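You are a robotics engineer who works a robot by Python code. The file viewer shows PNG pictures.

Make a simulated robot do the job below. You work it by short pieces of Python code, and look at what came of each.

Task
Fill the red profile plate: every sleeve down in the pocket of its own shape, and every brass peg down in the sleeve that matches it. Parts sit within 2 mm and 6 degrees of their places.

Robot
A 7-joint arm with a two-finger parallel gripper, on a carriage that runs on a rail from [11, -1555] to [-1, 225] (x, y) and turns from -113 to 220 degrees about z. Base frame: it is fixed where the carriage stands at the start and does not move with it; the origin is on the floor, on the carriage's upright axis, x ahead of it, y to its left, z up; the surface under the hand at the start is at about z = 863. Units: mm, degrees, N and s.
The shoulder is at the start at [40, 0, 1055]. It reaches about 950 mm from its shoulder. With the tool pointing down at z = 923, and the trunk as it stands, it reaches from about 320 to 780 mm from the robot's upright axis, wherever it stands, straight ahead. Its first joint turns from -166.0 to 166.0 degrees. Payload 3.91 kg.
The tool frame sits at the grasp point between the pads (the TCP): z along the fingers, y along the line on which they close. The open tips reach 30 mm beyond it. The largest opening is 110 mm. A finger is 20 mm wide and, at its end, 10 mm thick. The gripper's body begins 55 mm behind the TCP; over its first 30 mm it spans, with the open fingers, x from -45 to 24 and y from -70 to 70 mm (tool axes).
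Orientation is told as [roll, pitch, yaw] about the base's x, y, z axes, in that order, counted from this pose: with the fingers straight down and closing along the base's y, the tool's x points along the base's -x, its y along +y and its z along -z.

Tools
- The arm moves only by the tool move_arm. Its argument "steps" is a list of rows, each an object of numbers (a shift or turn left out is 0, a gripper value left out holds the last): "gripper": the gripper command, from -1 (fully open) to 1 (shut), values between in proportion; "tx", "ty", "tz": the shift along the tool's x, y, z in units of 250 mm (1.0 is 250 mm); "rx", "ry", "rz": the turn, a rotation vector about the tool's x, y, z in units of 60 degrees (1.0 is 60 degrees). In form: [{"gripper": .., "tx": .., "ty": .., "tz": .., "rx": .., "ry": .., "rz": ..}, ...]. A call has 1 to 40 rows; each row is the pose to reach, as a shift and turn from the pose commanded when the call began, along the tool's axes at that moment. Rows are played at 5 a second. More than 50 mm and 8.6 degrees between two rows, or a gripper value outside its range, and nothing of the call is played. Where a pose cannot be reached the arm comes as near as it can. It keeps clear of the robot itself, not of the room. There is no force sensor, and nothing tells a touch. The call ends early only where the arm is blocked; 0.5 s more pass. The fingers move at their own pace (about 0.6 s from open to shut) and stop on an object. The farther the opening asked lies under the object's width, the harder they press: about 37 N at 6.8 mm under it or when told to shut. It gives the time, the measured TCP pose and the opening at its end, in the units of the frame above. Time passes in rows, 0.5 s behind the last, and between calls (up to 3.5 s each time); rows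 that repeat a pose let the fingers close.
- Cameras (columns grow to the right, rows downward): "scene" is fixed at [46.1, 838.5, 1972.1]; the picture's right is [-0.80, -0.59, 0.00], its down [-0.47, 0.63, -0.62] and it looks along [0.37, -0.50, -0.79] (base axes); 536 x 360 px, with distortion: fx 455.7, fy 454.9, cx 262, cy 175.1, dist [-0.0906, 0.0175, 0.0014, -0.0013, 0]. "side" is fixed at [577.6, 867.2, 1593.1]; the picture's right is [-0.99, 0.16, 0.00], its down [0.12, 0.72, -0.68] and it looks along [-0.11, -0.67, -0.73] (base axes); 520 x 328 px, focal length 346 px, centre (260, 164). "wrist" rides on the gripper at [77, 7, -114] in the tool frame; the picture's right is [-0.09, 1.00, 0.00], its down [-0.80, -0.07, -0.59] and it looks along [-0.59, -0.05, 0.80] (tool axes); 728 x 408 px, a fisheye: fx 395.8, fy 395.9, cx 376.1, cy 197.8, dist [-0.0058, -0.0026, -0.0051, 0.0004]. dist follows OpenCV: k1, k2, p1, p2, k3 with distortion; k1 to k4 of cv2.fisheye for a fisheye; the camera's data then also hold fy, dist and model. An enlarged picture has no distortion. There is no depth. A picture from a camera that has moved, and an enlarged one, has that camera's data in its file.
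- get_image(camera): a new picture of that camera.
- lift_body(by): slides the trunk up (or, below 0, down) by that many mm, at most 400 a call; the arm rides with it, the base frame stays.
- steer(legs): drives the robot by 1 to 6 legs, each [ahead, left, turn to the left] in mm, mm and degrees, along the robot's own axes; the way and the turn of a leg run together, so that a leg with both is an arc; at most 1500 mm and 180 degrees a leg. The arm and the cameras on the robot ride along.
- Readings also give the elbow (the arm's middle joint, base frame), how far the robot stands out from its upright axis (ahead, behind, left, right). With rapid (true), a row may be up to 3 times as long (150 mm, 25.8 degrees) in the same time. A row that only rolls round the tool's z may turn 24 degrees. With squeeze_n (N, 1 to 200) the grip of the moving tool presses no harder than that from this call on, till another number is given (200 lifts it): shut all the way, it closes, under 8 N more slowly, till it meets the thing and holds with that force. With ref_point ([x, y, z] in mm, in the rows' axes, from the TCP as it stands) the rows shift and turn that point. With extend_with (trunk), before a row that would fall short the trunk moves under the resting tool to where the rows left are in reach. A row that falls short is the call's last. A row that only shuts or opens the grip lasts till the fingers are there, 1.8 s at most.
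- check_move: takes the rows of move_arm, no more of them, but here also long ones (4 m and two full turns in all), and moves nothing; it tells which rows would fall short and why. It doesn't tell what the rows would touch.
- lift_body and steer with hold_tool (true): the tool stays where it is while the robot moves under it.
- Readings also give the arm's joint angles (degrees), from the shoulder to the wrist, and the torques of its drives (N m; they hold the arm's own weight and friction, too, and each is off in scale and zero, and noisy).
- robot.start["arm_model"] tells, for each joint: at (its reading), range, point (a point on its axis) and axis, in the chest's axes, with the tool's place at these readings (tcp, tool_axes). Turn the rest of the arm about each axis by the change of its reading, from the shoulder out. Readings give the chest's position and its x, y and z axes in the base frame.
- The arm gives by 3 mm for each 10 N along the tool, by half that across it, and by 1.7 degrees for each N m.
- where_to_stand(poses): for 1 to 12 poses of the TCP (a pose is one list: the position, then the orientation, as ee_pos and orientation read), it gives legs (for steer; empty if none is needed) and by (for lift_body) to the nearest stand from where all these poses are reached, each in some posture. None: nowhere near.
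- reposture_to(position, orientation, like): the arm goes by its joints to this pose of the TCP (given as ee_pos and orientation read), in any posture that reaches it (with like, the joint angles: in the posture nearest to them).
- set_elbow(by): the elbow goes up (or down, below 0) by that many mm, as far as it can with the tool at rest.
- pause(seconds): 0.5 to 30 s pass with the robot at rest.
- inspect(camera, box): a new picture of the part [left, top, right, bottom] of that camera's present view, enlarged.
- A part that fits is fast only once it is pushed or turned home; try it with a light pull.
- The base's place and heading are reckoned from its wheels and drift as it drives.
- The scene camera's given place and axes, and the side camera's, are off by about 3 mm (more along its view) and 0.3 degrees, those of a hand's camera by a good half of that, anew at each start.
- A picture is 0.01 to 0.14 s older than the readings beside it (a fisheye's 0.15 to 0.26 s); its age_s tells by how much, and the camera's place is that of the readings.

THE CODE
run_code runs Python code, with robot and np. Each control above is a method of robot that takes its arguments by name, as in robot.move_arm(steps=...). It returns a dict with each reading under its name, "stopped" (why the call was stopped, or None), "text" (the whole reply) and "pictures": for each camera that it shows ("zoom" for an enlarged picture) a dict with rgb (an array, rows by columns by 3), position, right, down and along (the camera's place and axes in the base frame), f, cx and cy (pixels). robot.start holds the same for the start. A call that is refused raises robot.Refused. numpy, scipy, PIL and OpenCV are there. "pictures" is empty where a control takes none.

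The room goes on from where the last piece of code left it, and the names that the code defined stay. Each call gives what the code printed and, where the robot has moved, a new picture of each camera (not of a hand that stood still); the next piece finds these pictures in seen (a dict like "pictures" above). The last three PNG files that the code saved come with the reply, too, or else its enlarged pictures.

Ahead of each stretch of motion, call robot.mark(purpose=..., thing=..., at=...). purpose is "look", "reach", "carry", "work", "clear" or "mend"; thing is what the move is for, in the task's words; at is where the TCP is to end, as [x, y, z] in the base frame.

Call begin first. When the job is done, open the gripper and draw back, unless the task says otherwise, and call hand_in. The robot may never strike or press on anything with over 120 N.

Request:
begin()

```text
The code runs in /workdir/runs/start0.
time: 0.0
ee_pos: [498.7, 62.5, 1127.4]
orientation: [0.0, 0.0, -0.1]
gripper_width: 110.1
joint angles: [-11.8, 11.3, -4.9, 98.8, 1.0, 69.9, 6.7]
joint torques: [-0.28, -15.35, -0.03, -12.17, 0.04, 0.07, -0.07]
elbow: [148.0, 22.4, 1419.5]
trunk travel left (down, up): [-500.0, 90.0]
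robot x, y, heading: [1.1, -0.8, -0.2]
stands out: [544.0, 209.0, 436.0, 1765.0]
chest position: [-0.3, -0.1, 1054.0]
chest axes: [[1.0, 0.0, 0.0], [0.0, 1.0, 0.0], [0.0, 0.0, 1.0]]
at 0 s; pictures: scene, wrist, side
```

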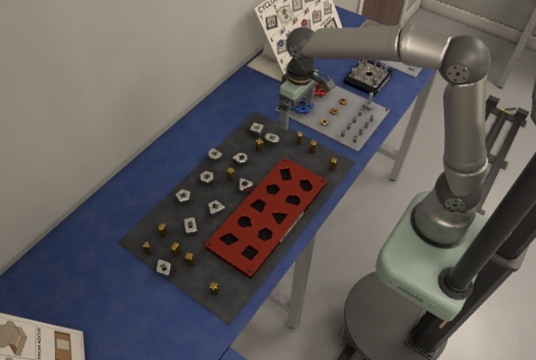

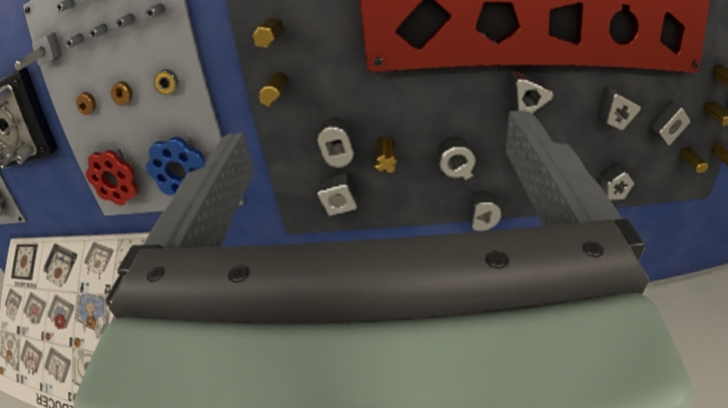

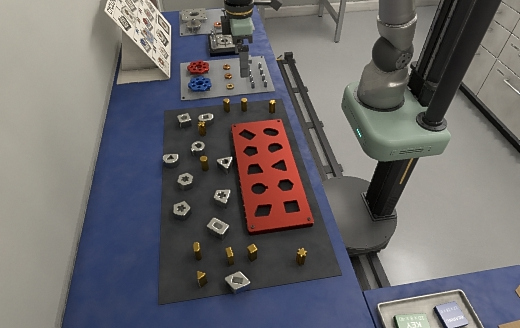

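```python
import pprint
s=robot.start
print(s.keys())
for k,v in s.items():
    if k not in('pictures',): print(k, v)
for c,p in s['pictures'].items():
    print(c,{k:(v if k!='rgb' else v.shape) for k,v in p.items()})
r=robot.inspect(camera='side',box=[150,90,350,310])
print(r['text']); print({k:(v if k!='rgb' else v.shape) for k,v in r['pictures']['zoom'].items()})
r=robot.inspect(camera='scene',box=[110,100,370,330])
print(r['text']); print({k:(v if k!='rgb' else v.shape) for k,v in r['pictures']['zoom'].items()})
```

```text
dict_keys(['stopped', 'text', 'time', 'ee_pos', 'orientation', 'gripper_width', 'joint angles', 'joint torques', 'elbow', 'trunk travel left (down, up)', 'robot x, y, heading', 'stands out', 'chest position', 'chest axes', 'pictures', 'arm_model'])
stopped None
text time: 0.0
ee_pos: [498.7, 62.5, 1127.4]
orientation: [0.0, 0.0, -0.1]
gripper_width: 110.1
joint angles: [-11.8, 11.3, -4.9, 98.8, 1.0, 69.9, 6.7]
joint torques: [-0.28, -15.35, -0.03, -12.17, 0.04, 0.07, -0.07]
elbow: [148.0, 22.4, 1419.5]
trunk travel left (down, up): [-500.0, 90.0]
robot x, y, heading: [1.1, -0.8, -0.2]
stands out: [544.0, 209.0, 436.0, 1765.0]
chest position: [-0.3, -0.1, 1054.0]
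chest axes: [[1.0, 0.0, 0.0], [0.0, 1.0, 0.0], [0.0, 0.0, 1.0]]
time 0.0
ee_pos [498.7, 62.5, 1127.4]
orientation [0.0, 0.0, -0.1]
gripper_width 110.1
joint angles [-11.8, 11.3, -4.9, 98.8, 1.0, 69.9, 6.7]
joint torques [-0.28, -15.35, -0.03, -12.17, 0.04, 0.07, -0.07]
elbow [148.0, 22.4, 1419.5]
trunk travel left (down, up) [-500.0, 90.0]
robot x, y, heading [1.1, -0.8, -0.2]
stands out [544.0, 209.0, 436.0, 1765.0]
chest position [-0.3, -0.1, 1054.0]
chest axes [[1.0, 0.0, 0.0], [0.0, 1.0, 0.0], [0.0, 0.0, 1.0]]
arm_model {'at': [-11.84, 11.35, -4.9, 98.78, 1.04, 69.91, 6.67], 'range': [[-164.0, 164.0], [-84.0, 118.0], [-147.0, 147.0], [2.0, 147.0], [-164.0, 164.0], [-115.0, 115.0], [-172.0, 172.0]], 'point': [[40.0, 0.0, -160.0], [40.0, 0.0, 0.0], [62.0, 4.6, 111.8], [150.0, 19.7, 365.2], [270.3, 34.5, 361.1], [498.6, 61.2, 277.1], [498.6, 61.3, 207.1]], 'axis': [[0.0, 0.0, -1.0], [-0.2051, 0.9787, 0.0], [0.1926, 0.0404, 0.9805], [-0.1224, 0.9923, -0.0168], [0.9328, 0.1092, -0.3433], [-0.1162, 0.9932, 0.0002], [0.0001, 0.0002, -1.0]], 'slides': [False, False, False, False, False, False, False], 'tcp': [498.6, 61.3, 72.1], 'tool_axes': [[-1.0, -0.0001, -0.0001], [-0.0001, 1.0, 0.0002], [0.0001, 0.0002, -1.0]]}
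scene {'position': array([  46.1,  838.5, 1972.1]), 'right': array([-0.8044, -0.5941,  0.    ]), 'down': array([-0.4677,  0.6332, -0.6167]), 'along': array([ 0.3664, -0.4961, -0.7872]), 'f': 455.7, 'cx': 262.0, 'cy': 175.1, 'fy': 454.9, 'dist': array([-0.0906,  0.0175,  0.0014, -0.0013,  0.    ]), 'model': 'radial', 'age_s': 0.092, 'rgb': (360, 536, 3)}
wrist {'position': array([ 421.2,   69.4, 1242.4]), 'right': array([ 8.700e-02,  9.962e-01, -5.000e-04]), 'down': array([ 0.8004, -0.0696,  0.5954]), 'along': array([ 0.5931, -0.0522, -0.8034]), 'f': 395.8, 'cx': 376.1, 'cy': 197.8, 'fy': 395.9, 'dist': array([-0.0058, -0.0026, -0.0051,  0.0004]), 'model': 'fisheye', 'age_s': 0.159, 'rgb': (408, 728, 3)}
side {'position': array([ 577.6,  867.2, 1593.1]), 'right': array([-0.9875,  0.1575,  0.    ]), 'down': array([ 0.1154,  0.7237, -0.6804]), 'along': array([-0.1071, -0.6719, -0.7328]), 'f': 345.9, 'cx': 260.0, 'cy': 164.0, 'age_s': 0.106, 'rgb': (328, 520, 3)}
1.49 times; it has an f, cx and cy of its own
{'position': array([ 577.6,  867.2, 1593.1]), 'right': array([-0.9875,  0.1575,  0.    ]), 'down': array([ 0.1154,  0.7237, -0.6804]), 'along': array([-0.1071, -0.6719, -0.7328]), 'f': 515.6, 'cx': 274.9, 'cy': 110.3, 'age_s': 0.106, 'rgb': (328, 520, 3)}
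1.53 times; it has an f, cx and cy of its own
{'position': array([  46.1,  838.5, 1972.1]), 'right': array([-0.8044, -0.5941,  0.    ]), 'down': array([-0.4677,  0.6332, -0.6167]), 'along': array([ 0.3664, -0.4961, -0.7872]), 'f': 695.1, 'cx': 302.2, 'cy': 116.3, 'age_s': 0.092, 'rgb': (357, 536, 3)}
at 0 s; pictures: 002_zoom.png, 003_zoom.png
```

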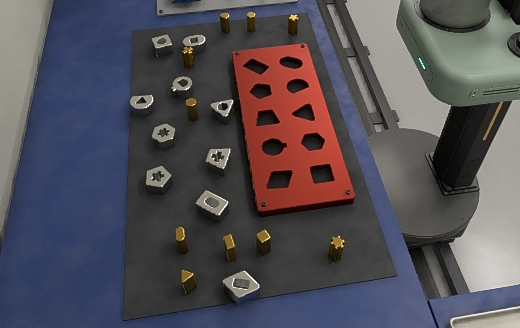

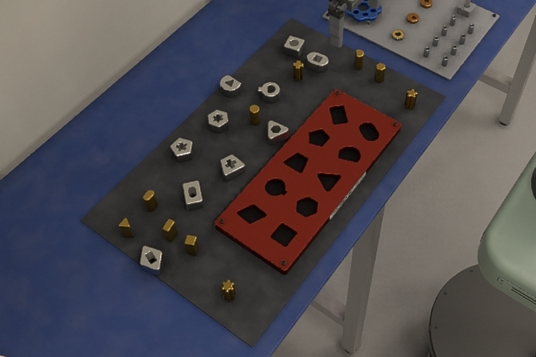

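```python
import cv2, pickle, os
from PIL import Image
def cam_project(p,P):
    P=np.asarray(P,float); d=P-p['position']
    x=d@p['right']; y=d@p['down']; z=d@p['along']
    a=x/z; b=y/z
    m=p.get('model')
    fy=p.get('fy',p['f'])
    if m=='fisheye':
        r=np.hypot(x,y); th=np.arctan2(r,z); k=p['dist']
        td=th*(1+k[0]*th**2+k[1]*th**4+k[2]*th**6+k[3]*th**8)
        a=x/np.maximum(r,1e-9)*td; b=y/np.maximum(r,1e-9)*td
    elif m=='radial':
        k1,k2,p1,p2,k3=p['dist']; r2=a*a+b*b; rad=1+k1*r2+k2*r2**2+k3*r2**3
        a,b=a*rad+2*p1*a*b+p2*(r2+2*a*a), b*rad+p1*(r2+2*b*b)+2*p2*a*b
    return np.stack([p['f']*a+p['cx'],fy*b+p['cy']],-1)
def cam_ray(p,uv):
    uv=np.asarray(uv,float); fy=p.get('fy',p['f'])
    a=(uv[...,0]-p['cx'])/p['f']; b=(uv[...,1]-p['cy'])/fy
    m=p.get('model')
    if m=='fisheye':
        td=np.hypot(a,b); th=td.copy(); k=p['dist']
        for _ in range(20): th=td/(1+k[0]*th**2+k[1]*th**4+k[2]*th**6+k[3]*th**8)
        s=np.tan(th)/np.maximum(td,1e-9); a=a*s;b=b*s
    elif m=='radial':
        k1,k2,p1,p2,k3=p['dist']; a0,b0=a,b
        for _ in range(20):
            r2=a*a+b*b; rad=1+k1*r2+k2*r2**2+k3*r2**3
            a,b=(a0-2*p1*a*b-p2*(r2+2*a*a))/rad,(b0-p1*(r2+2*b*b)-2*p2*a*b)/rad
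    return a[...,None]*p['right']+b[...,None]*p['down']+p['along']
def backproj(p,uv,z):
    d=cam_ray(p,uv); t=(z-p['position'][2])/d[...,2]
    return p['position']+d*np.asarray(t)[...,None]
def zoom(cam,box):
    return robot.inspect(camera=cam,box=[int(b) for b in box])['pictures']['zoom']
def tiles(cam,box,tw,th):
    out=[]
    l,t,r,b=box
    for y in range(t,b,th-6):
        for x in range(l,r,tw-6):
            out.append(zoom(cam,[x,y,x+tw,y+th]))
    return out
def ortho(ts,xr,yr,z,res):
    # picture: columns = +y ... rows = +x  (like wrist camera)
    ys=np.arange(yr[0],yr[1],res); xs=np.arange(xr[0],xr[1],res)
    Y,X=np.meshgrid(ys,xs); P=np.stack([X,Y,np.full_like(X,z)],-1)
    acc=np.zeros(X.shape+(3,),np.float32); best=np.zeros(X.shape,np.float32)
    for p in ts:
        uv=cam_project(p,P).astype(np.float32); h,w=p['rgb'].shape[:2]
        m=np.minimum(np.minimum(uv[...,0],w-1-uv[...,0]),np.minimum(uv[...,1],h-1-uv[...,1]))
        im=cv2.remap(p['rgb'],uv[...,0],uv[...,1],cv2.INTER_CUBIC)
        k=m>best; acc[k]=im[k]; best[k]=m[k]
    return acc.astype(np.uint8)
def save(name,im): Image.fromarray(im).save(name)
side0=tiles('side',[155,92,345,305],86,54)
scene0=tiles('scene',[115,105,360,325],89,60)
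print(len(side0),len(scene0),side0[0]['f'],scene0[0]['f'],side0[0]['rgb'].shape)
for c,uvs in (('side',[[165,110],[160,303],[341,275],[283,98]]),):
    print(backproj(s['pictures'][c],uvs,863))
print(backproj(s['pictures']['scene'],[[120,242],[227,322],[354,161],[256,111]],863))
```

```text
Traceback (most recent call last):
  File "code2", line 56, in <module>
    side0=tiles('side',[155,92,345,305],86,54)
  File "code2", line 42, in tiles
    out.append(zoom(cam,[x,y,x+tw,y+th]))
               ~~~~^^^^^^^^^^^^^^^^^^^^^
  File "code2", line 36, in zoom
    return robot.inspect(camera=cam,box=[int(b) for b in box])['pictures']['zoom']
           ~~~~~~~~~~~~~^^^^^^^^^^^^^^^^^^^^^^^^^^^^^^^^^^^^^^
Refused: 338 is not a number from 0 to 328
at 0 s; pictures: 013_zoom.png, 014_zoom.png, 015_zoom.png
```

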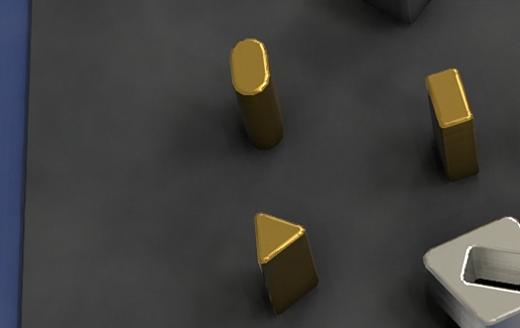

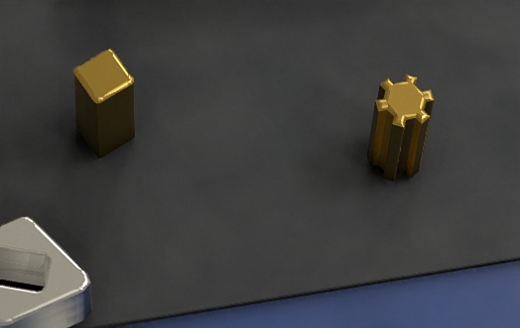

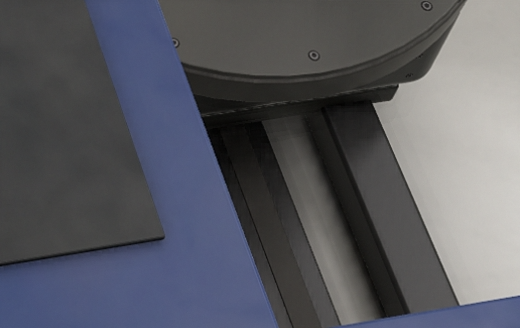

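```python
SZ={'side':(520,328),'scene':(536,360),'wrist':(728,408)}
def tiles(cam,box,tw,th):
    out=[]
    l,t,r,b=box; W,H=SZ[cam]
    nx=max(1,int(np.ceil((r-l-8)/(tw-8)))); ny=max(1,int(np.ceil((b-t-8)/(th-8))))
    for y in np.linspace(t,max(t,b-th),ny):
        for x in np.linspace(l,max(l,r-tw),nx):
            x=int(min(x,W-tw)); y=int(min(y,H-th))
            out.append(zoom(cam,[x,y,x+tw,y+th]))
    return out
side0=tiles('side',[155,92,345,305],86,54)
scene0=tiles('scene',[115,105,360,325],89,60)
print(len(side0),len(scene0),side0[0]['f'],scene0[0]['f'],side0[0]['rgb'].shape)
print(backproj(s['pictures']['side'],[[165,110],[160,303],[341,275],[283,98]],863))
print(backproj(s['pictures']['scene'],[[120,242],[227,322],[354,161],[256,111]],863))
XR=(320,740);YR=(-40,640)
save('o_side.png',ortho(side0,XR,YR,885,0.5))
save('o_scene.png',ortho(scene0,XR,YR,885,0.5))
```

```text
15 15 2091.2 2670.0 (328, 520, 3)
[[ 747.83459365  -97.75729672  863.        ]
 [ 740.68355155  557.65388824  863.        ]
 [ 346.31138723  558.02363454  863.        ]
 [ 341.75332155 -100.87499351  863.        ]]
[[740.30348935 566.61200202 863.        ]
 [356.27043104 564.65002456 863.        ]
 [360.68993548 -80.5287713  863.        ]
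 [747.99323908 -76.72262289 863.        ]]
at 0 s; pictures: o_side.png, o_scene.png
```

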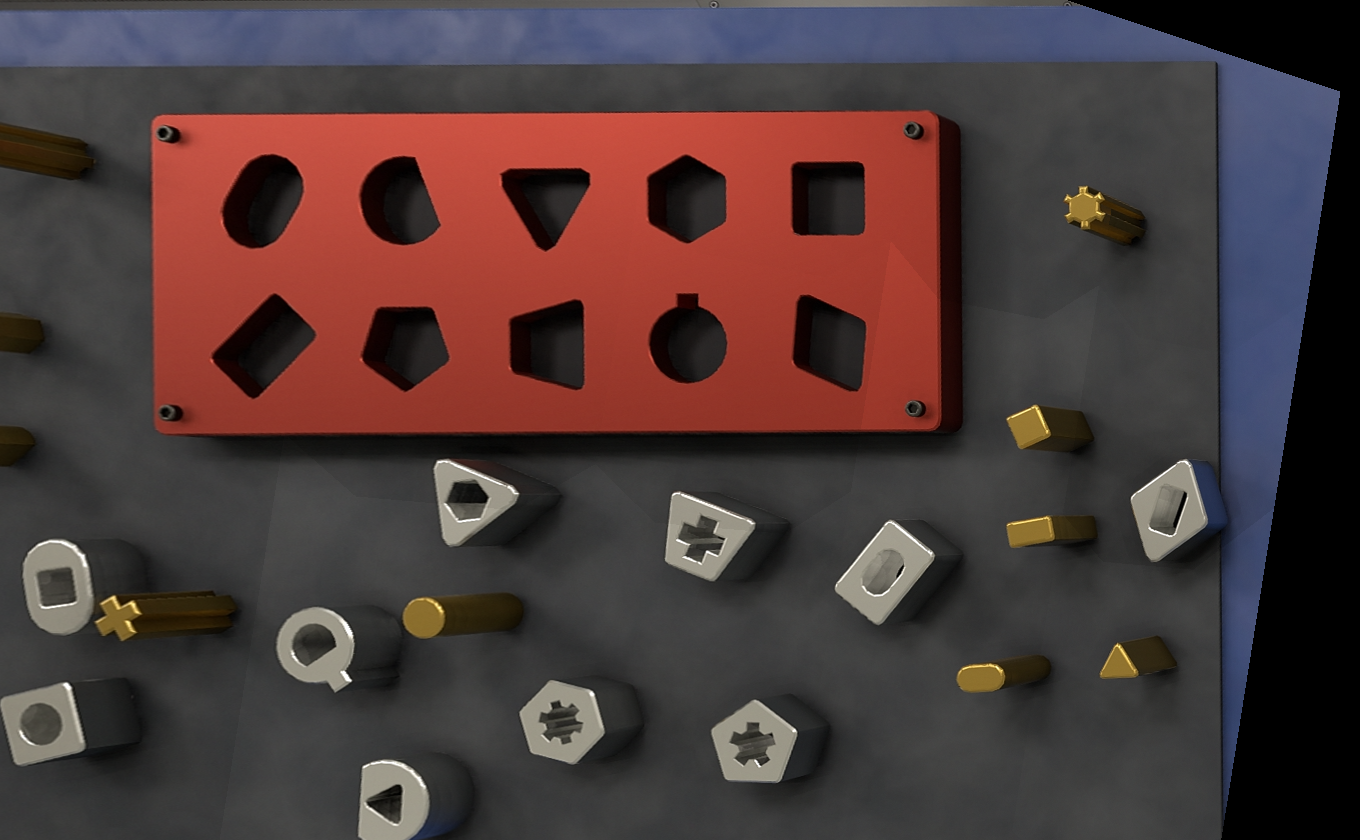

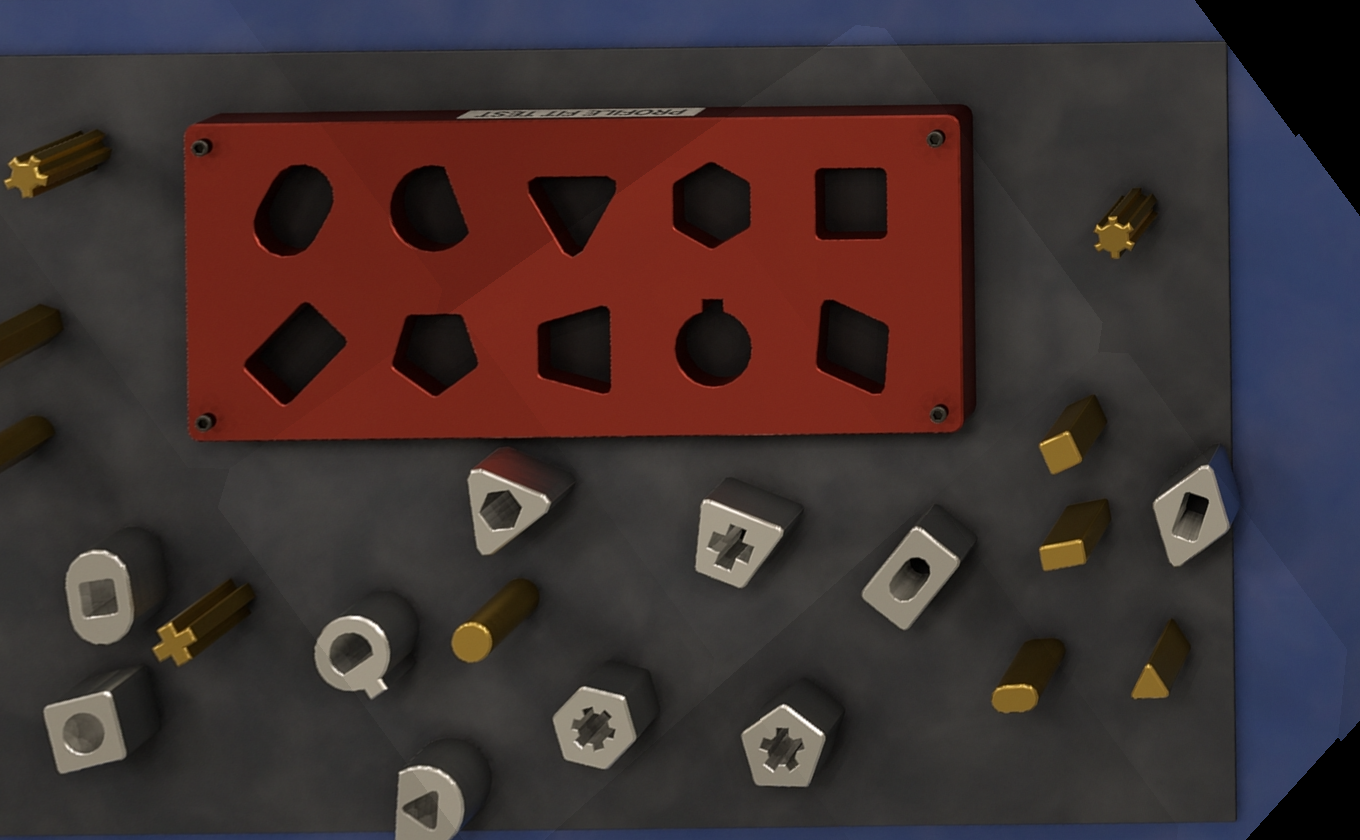

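```python
XR=(330,770);YR=(-110,600)
save('o_side.png',ortho(side0,(330,770),(-110,250),885,0.33))
save('o_scene.png',ortho(scene0,(330,770),(-110,250),885,0.33))
wr0=tiles('wrist',[230,0,728,240],121,68)
print(len(wr0),{k:(v if k!='rgb' else v.shape) for k,v in wr0[0].items()})
save('o_wrist.png',ortho(wr0,XR,YR,885,0.5))
```

```text
20 {'position': array([ 421.2,   69.4, 1242.4]), 'right': array([ 8.700e-02,  9.962e-01, -5.000e-04]), 'down': array([ 0.8004, -0.0696,  0.5954]), 'along': array([ 0.5931, -0.0522, -0.8034]), 'f': 2019.1, 'cx': 861.4, 'cy': 1291.2, 'age_s': 0.159, 'rgb': (728, 728, 3)}
at 0 s; pictures: o_side.png, o_scene.png, o_wrist.png
```

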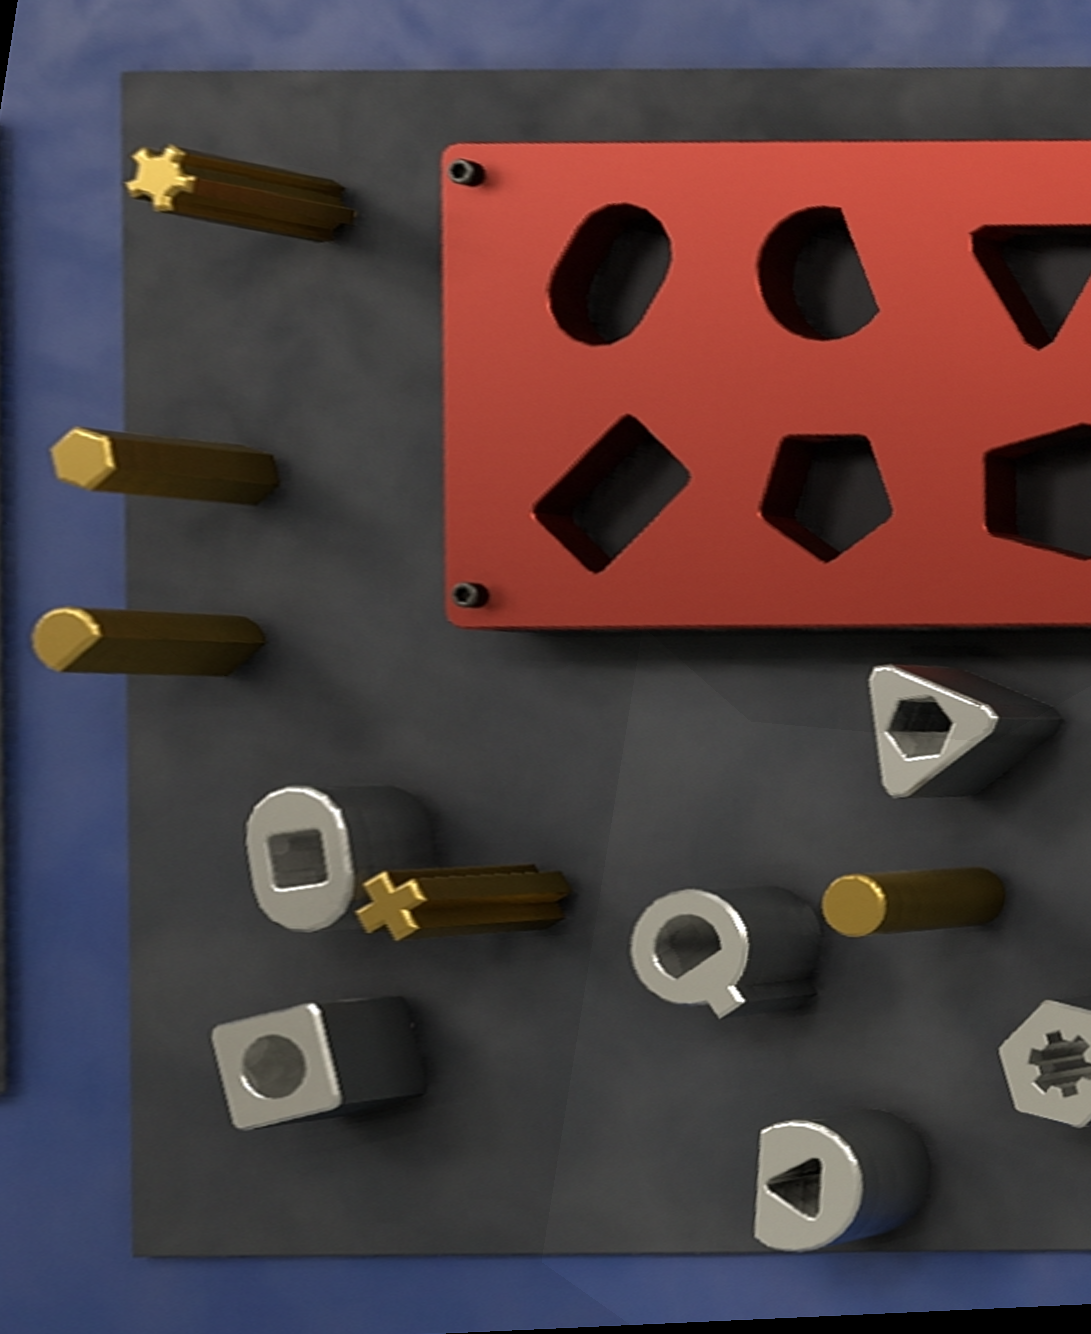

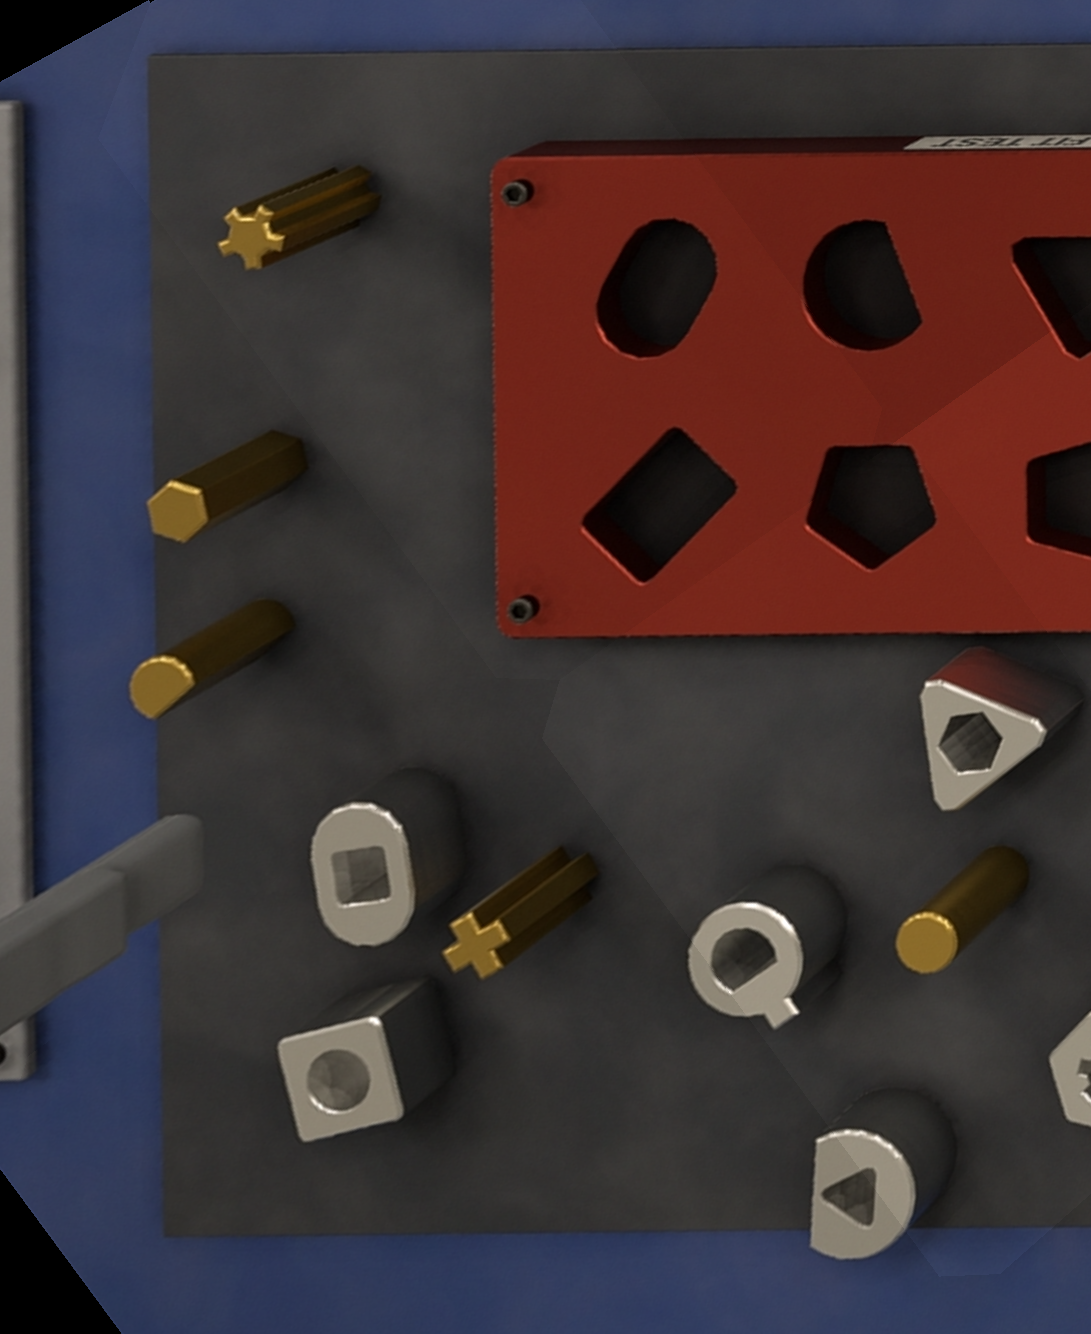

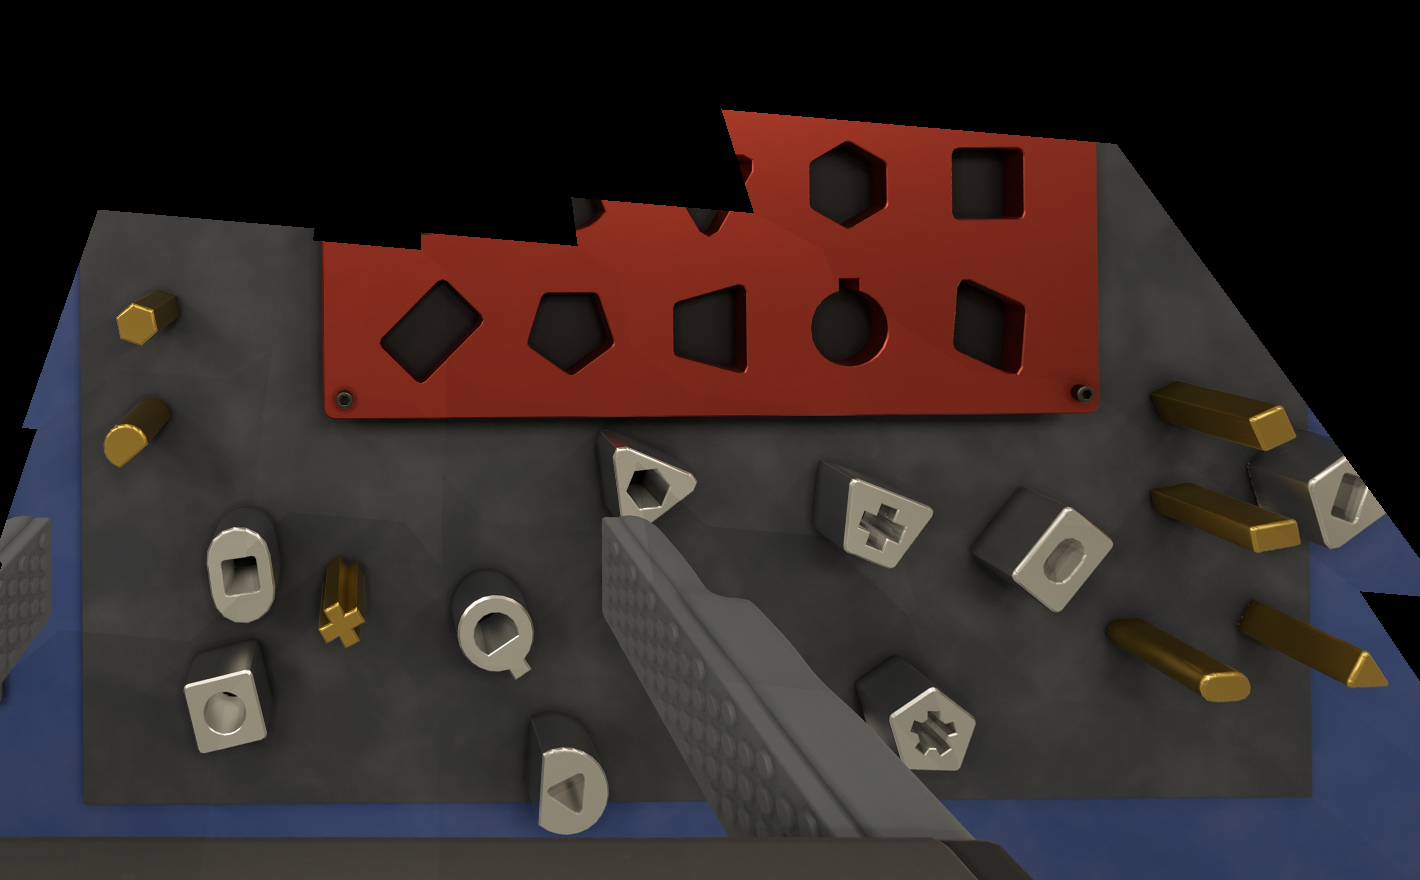

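```python
from scipy.optimize import least_squares
from scipy.spatial.transform import Rotation as Rot
def A(c,r): return np.array([320+.5*r,-40+.5*c,885.])
def B(c,r): return np.array([330+.33*r,-110+.33*c,885.])
def W(c,r): return np.array([330+.5*r,-110+.5*c,885.])
obs={
'side':dict(scTL=A(167,133),scBL=A(170,412),scTR=A(913,130),scBR=A(915,408),
 S_stad=A(57,587),S_sq=A(41,724),S_key=A(315,645),S_D=A(386,803),S_tri=A(467,499),S_hex=A(561,722),S_trap=A(701,540),S_pent=A(753,744),S_rect=A(884,572),S_rho=A(1169,510),
 P_cross=A(119,617),P_round=A(424,617),P_spl6=A(1084,207),P_sq=A(1029,427),P_rect=A(1031,531),P_stad=A(981,677),P_tri=A(1119,664),P_spl5=B(160,178),P_hex=B(83,459),P_D=B(67,639),
 m1=A(1216,62),m3=B(122,72),m4=B(133,1256),K_sq=A(828,198),K_hex=A(687,199),K_key=A(688,344),K_rect=A(264,345),K_pent=A(405,345),K_stad=A(262,201),K_rho=A(829,343)),
'scene':dict(scTL=A(201,147),scBL=A(205,422),scTR=A(935,138),scBR=A(938,413),
 S_stad=A(99,597),S_sq=A(85,732),S_key=A(352,653),S_D=A(421,810),S_tri=A(501,509),S_hex=A(594,727),S_trap=A(731,548),S_pent=A(783,750),S_rect=A(911,579),S_rho=A(1191,516),
 P_spl5=A(26,177),P_cross=A(175,645),P_round=A(471,641),P_spl6=A(1114,237),P_sq=A(1061,452),P_rect=A(1063,554),P_stad=A(1015,697),P_tri=A(1150,686),P_hex=B(178,511),P_D=B(162,686),
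 m1=A(1226,42),m2=A(1236,820),m3=B(149,55),m4=B(165,1235),K_sq=A(851,203),K_hex=A(712,205),K_key=A(713,348),K_rect=A(295,354),K_pent=A(435,351),K_stad=A(293,210),K_rho=A(852,346)),
'wrist':dict(scBL=W(344,399),scBR=W(1084,393),S_stad=W(241,575),S_sq=W(225,712),S_key=W(496,633),S_D=W(568,793),S_tri=W(647,489),S_trap=W(882,526),S_pent=W(934,732),S_rect=W(1064,560),S_rho=W(1349,497),
 P_hex=W(137,324),P_D=W(125,445),P_cross=W(342,626),P_sq=W(1272,428),P_rect=W(1274,536),P_stad=W(1225,686),P_tri=W(1367,672),m4=W(83,803),m2=W(1311,797),K_sq=W(988,183),K_hex=W(848,184),K_key=W(849,327),K_rect=W(431,331),K_pent=W(570,330),K_rho=W(989,327))}
names=sorted({n for o in obs.values() for n in o})
grp=lambda n:'sc' if n.startswith('sc') else n[0]
G=['sc','S','P','m','K']
cams=['side','scene','wrist']
def res(v):
    out=[]
    zs=dict(zip(G,v[18:23])); xy=v[23:].reshape(-1,2)
    for i,c in enumerate(cams):
        C0=s['pictures'][c]['position']; dt=v[6*i:6*i+3]; dr=v[6*i+3:6*i+6]
        k=0.55 if c=='wrist' else 1
        out+=list(dt/(3*k))+list(dr/(0.3*k))
        R=Rot.from_rotvec(np.radians(dr))
        for n,P in obs[c].items():
            d=R.apply(P-C0); C=C0+dt; q=C+d*(zs[grp(n)]-C[2])/d[2]
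            out+=list((q[:2]-xy[names.index(n)])/0.4)
    out.append((zs['m']-863)/3)
    return np.array(out)
v0=np.r_[np.zeros(18),[890,895,915,863,885],np.concatenate([np.mean([o[n][:2] for o in obs.values() if n in o],0) for n in names])]
sol=least_squares(res,v0); v=sol.x
np.set_printoptions(precision=2,suppress=True,linewidth=150)
print(v[:18].reshape(3,6),dict(zip(G,v[18:23])),np.std(sol.fun))
cov=np.linalg.inv(sol.jac.T@sol.jac); print(np.sqrt(np.diag(cov))[:25])
P0={n:v[23:].reshape(-1,2)[i] for i,n in enumerate(names)}
for n in names: print(n,P0[n])
camcorr={c:v[6*i:6*i+6].copy() for i,c in enumerate(cams)}
```

```text
[[-1.37  1.   -2.92  0.33 -0.12  0.09]
 [-0.5  -0.06  0.4  -0.02 -0.08 -0.24]
 [ 0.57 -0.29  0.4  -0.13  0.17 -0.04]] {'sc': np.float64(887.34141291019), 'S': np.float64(890.5806291393851), 'P': np.float64(907.7712880664698), 'm': np.float64(864.2059738692603), 'K': np.float64(884.5887455443208)} 0.5172654883237122
[1.81 1.83 1.64 0.06 0.07 0.11 2.05 2.15 2.23 0.07 0.09 0.11 1.45 1.53 1.3  0.06 0.08 0.11 1.67 1.66 1.64 1.74 1.65 1.46 1.38]
K_hex [421.73 313.15]
K_key [493.4  313.47]
K_pent [494.47 174.07]
K_rect [495.09 104.38]
K_rho [492.95 383.18]
K_sq [421.11 382.87]
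K_stad [423.38 103.58]
P_D [543.73 -41.31]
P_cross [628.11  60.4 ]
P_hex [487.03 -35.92]
P_rect [585.8  495.61]
P_round [627.25 205.59]
P_spl5 [398.54 -11.82]
P_spl6 [430.18 521.27]
P_sq [535.7 494.8]
P_stad [655.83 471.99]
P_tri [649.83 538.11]
S_D [720.48 170.39]
S_hex [679.92 256.15]
S_key [642.34 135.77]
S_pent [691.02 350.25]
S_rect [606.35 414.36]
S_rho [575.52 554.06]
S_sq [681.21   2.38]
S_stad [613.95  10.07]
S_trap [590.33 324.9 ]
S_tri [571.   210.16]
m1 [346.63 566.11]
m2 [744.25 569.45]
m3 [351.46 -80.72]
m4 [748.89 -77.57]
scBL [528.19  61.08]
scBR [525.3 427.4]
scTL [390.69  59.85]
scTR [387.88 426.31]
at 0 s; pictures: none, as the robot has not moved
```

```python
def fixcam(p,corr):
    q=dict(p); R=Rot.from_rotvec(np.radians(corr[3:6]))
    q['position']=p['position']+corr[:3]
    M=np.stack([p['right'],p['down'],p['along']],1); u,_,vt=np.linalg.svd(M); M=R.as_matrix()@(u@vt)
    q['right'],q['down'],q['along']=M.T
    return q
def zoom_at(cam,base,P,half_mm,corr=None):
    # enlarged picture round a world point
    b=base if corr is None else fixcam(base,corr)
    P=np.asarray(P,float)
    pts=np.array([P+[dx,dy,0] for dx in(-half_mm,half_mm) for dy in(-half_mm,half_mm)])
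    uv=cam_project(b,pts); W_,H_=SZ[cam]
    l,t=uv.min(0); r,bt=uv.max(0)
    l=max(0,int(l));t=max(0,int(t));r=min(W_,int(r)+1);bt=min(H_,int(bt)+1)
    if r-l<8 or bt-t<8: return None
    return zoom(cam,[l,t,r,bt])
def crop(ts,c,z,half,res):
    return ortho(ts,(c[0]-half,c[0]+half-1e-6),(c[1]-half,c[1]+half-1e-6),z,res)
T0={'side':side0,'scene':scene0,'wrist':wr0}
TF={c:[fixcam(p,camcorr[c]) for p in T0[c]] for c in cams}
SL=['S_stad','S_sq','S_key','S_D','S_tri','S_hex','S_trap','S_pent','S_rect','S_rho']
PG=['P_sq','P_round','P_D','P_tri','P_hex','P_spl6','P_cross','P_spl5','P_stad','P_rect']
for k,grp_ in enumerate((SL[:5],SL[5:])):
    save(f'sl{k}.png',np.vstack([np.hstack([crop(TF[c],P0[n],890.5,30,0.2) for n in grp_]) for c in cams]))
save('pg.png',np.vstack([np.hstack([crop(TF[c],P0[n],907.8,15,0.1) for n in g]) for g in (PG[:5],PG[5:]) for c in ('side','wrist')]))
```

```text
at 0 s; pictures: sl0.png, sl1.png, pg.png
```

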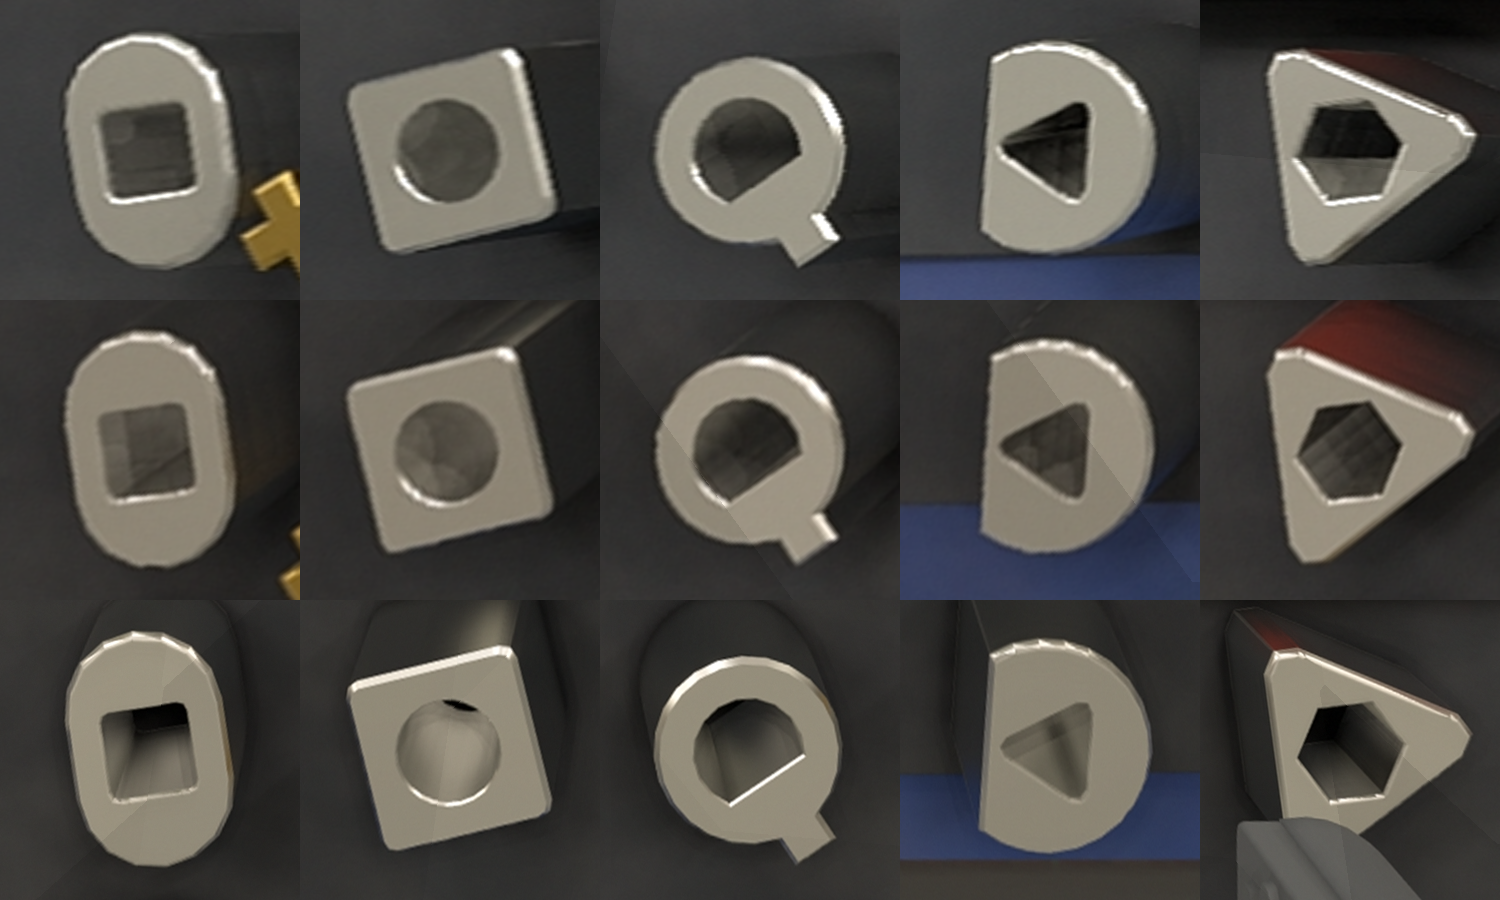

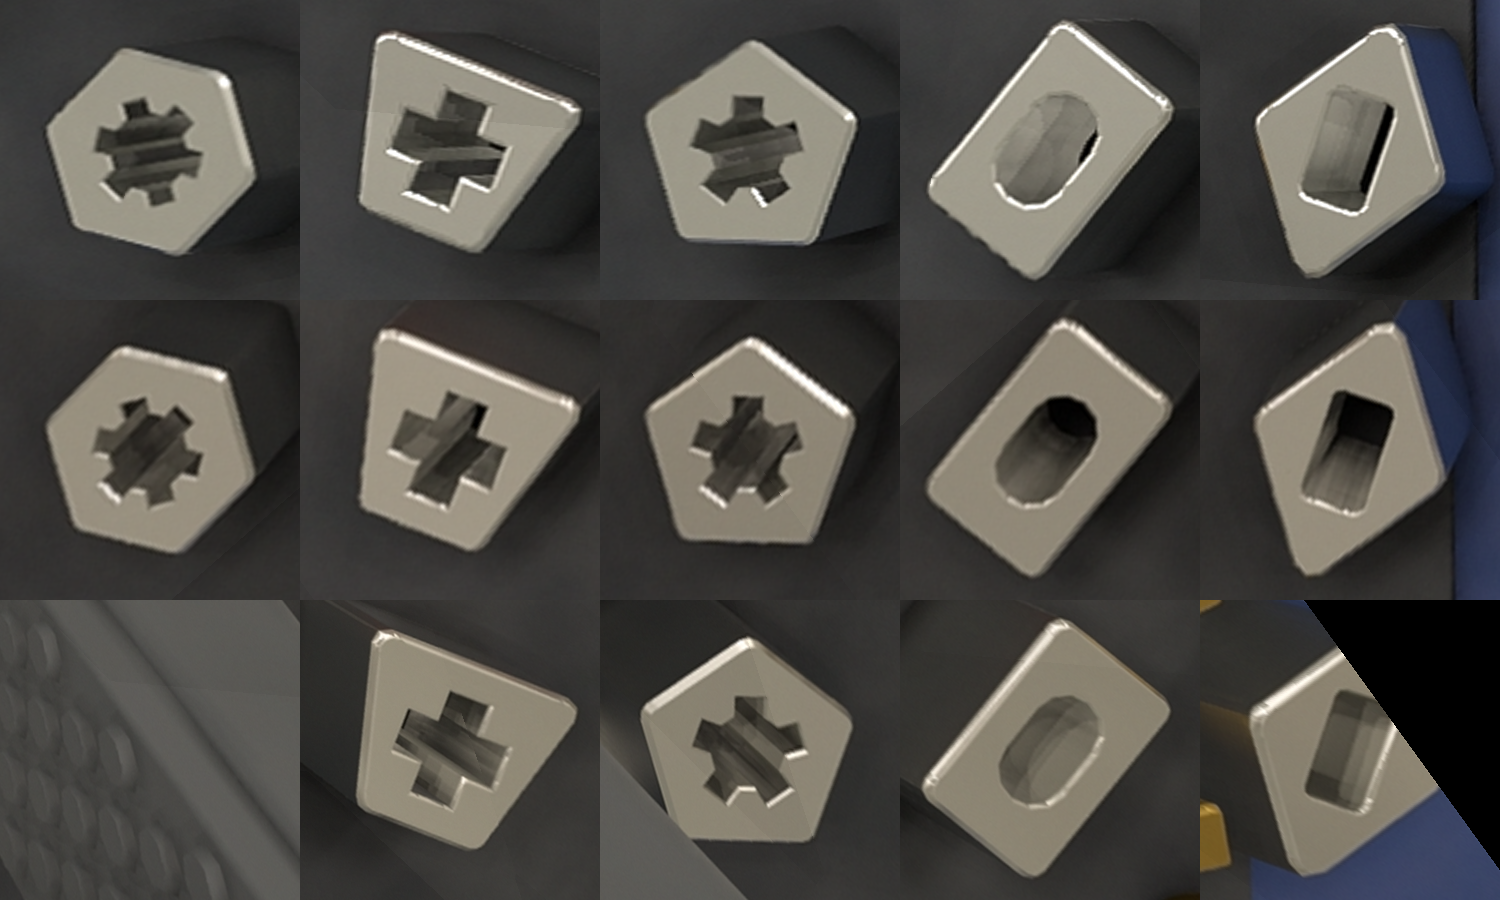

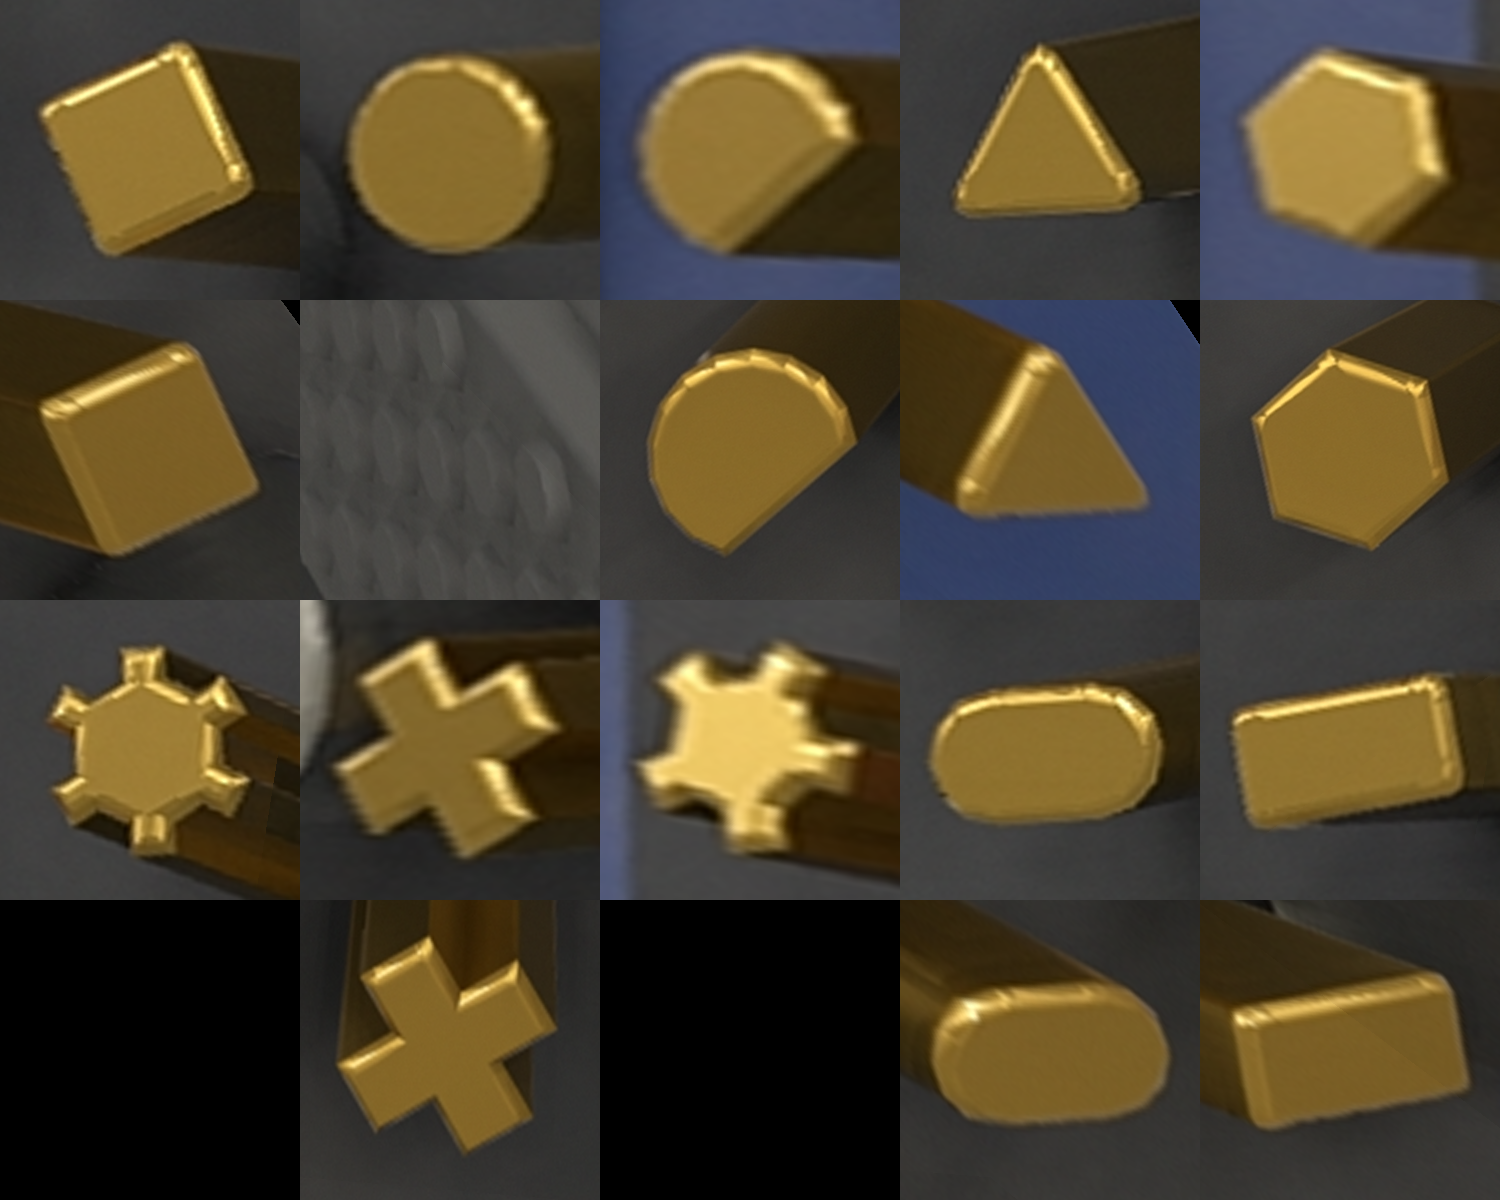

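```python
P0['K_D']=(P0['K_stad']*3+P0['K_sq'])/4; P0['K_tri']=(P0['K_stad']+P0['K_sq'])/2; P0['K_trap']=(P0['K_rect']+P0['K_rho'])/2
KK=['K_'+n[2:] for n in SL]
for k,grp_ in enumerate((KK[:5],KK[5:])):
    save(f'k{k}.png',np.vstack([np.hstack([crop(TF[c],P0[n],884.6,30,0.2) for n in grp_]) for c in cams]))
save('plate_edge.png',np.hstack([cv2.resize(zoom('side',[240,205,326,259])['rgb'],None,fx=1.3,fy=1.3),cv2.resize(zoom('scene',[230,235,319,295])['rgb'],(636,426))]))
```

```text
at 0 s; pictures: k0.png, k1.png, plate_edge.png
```

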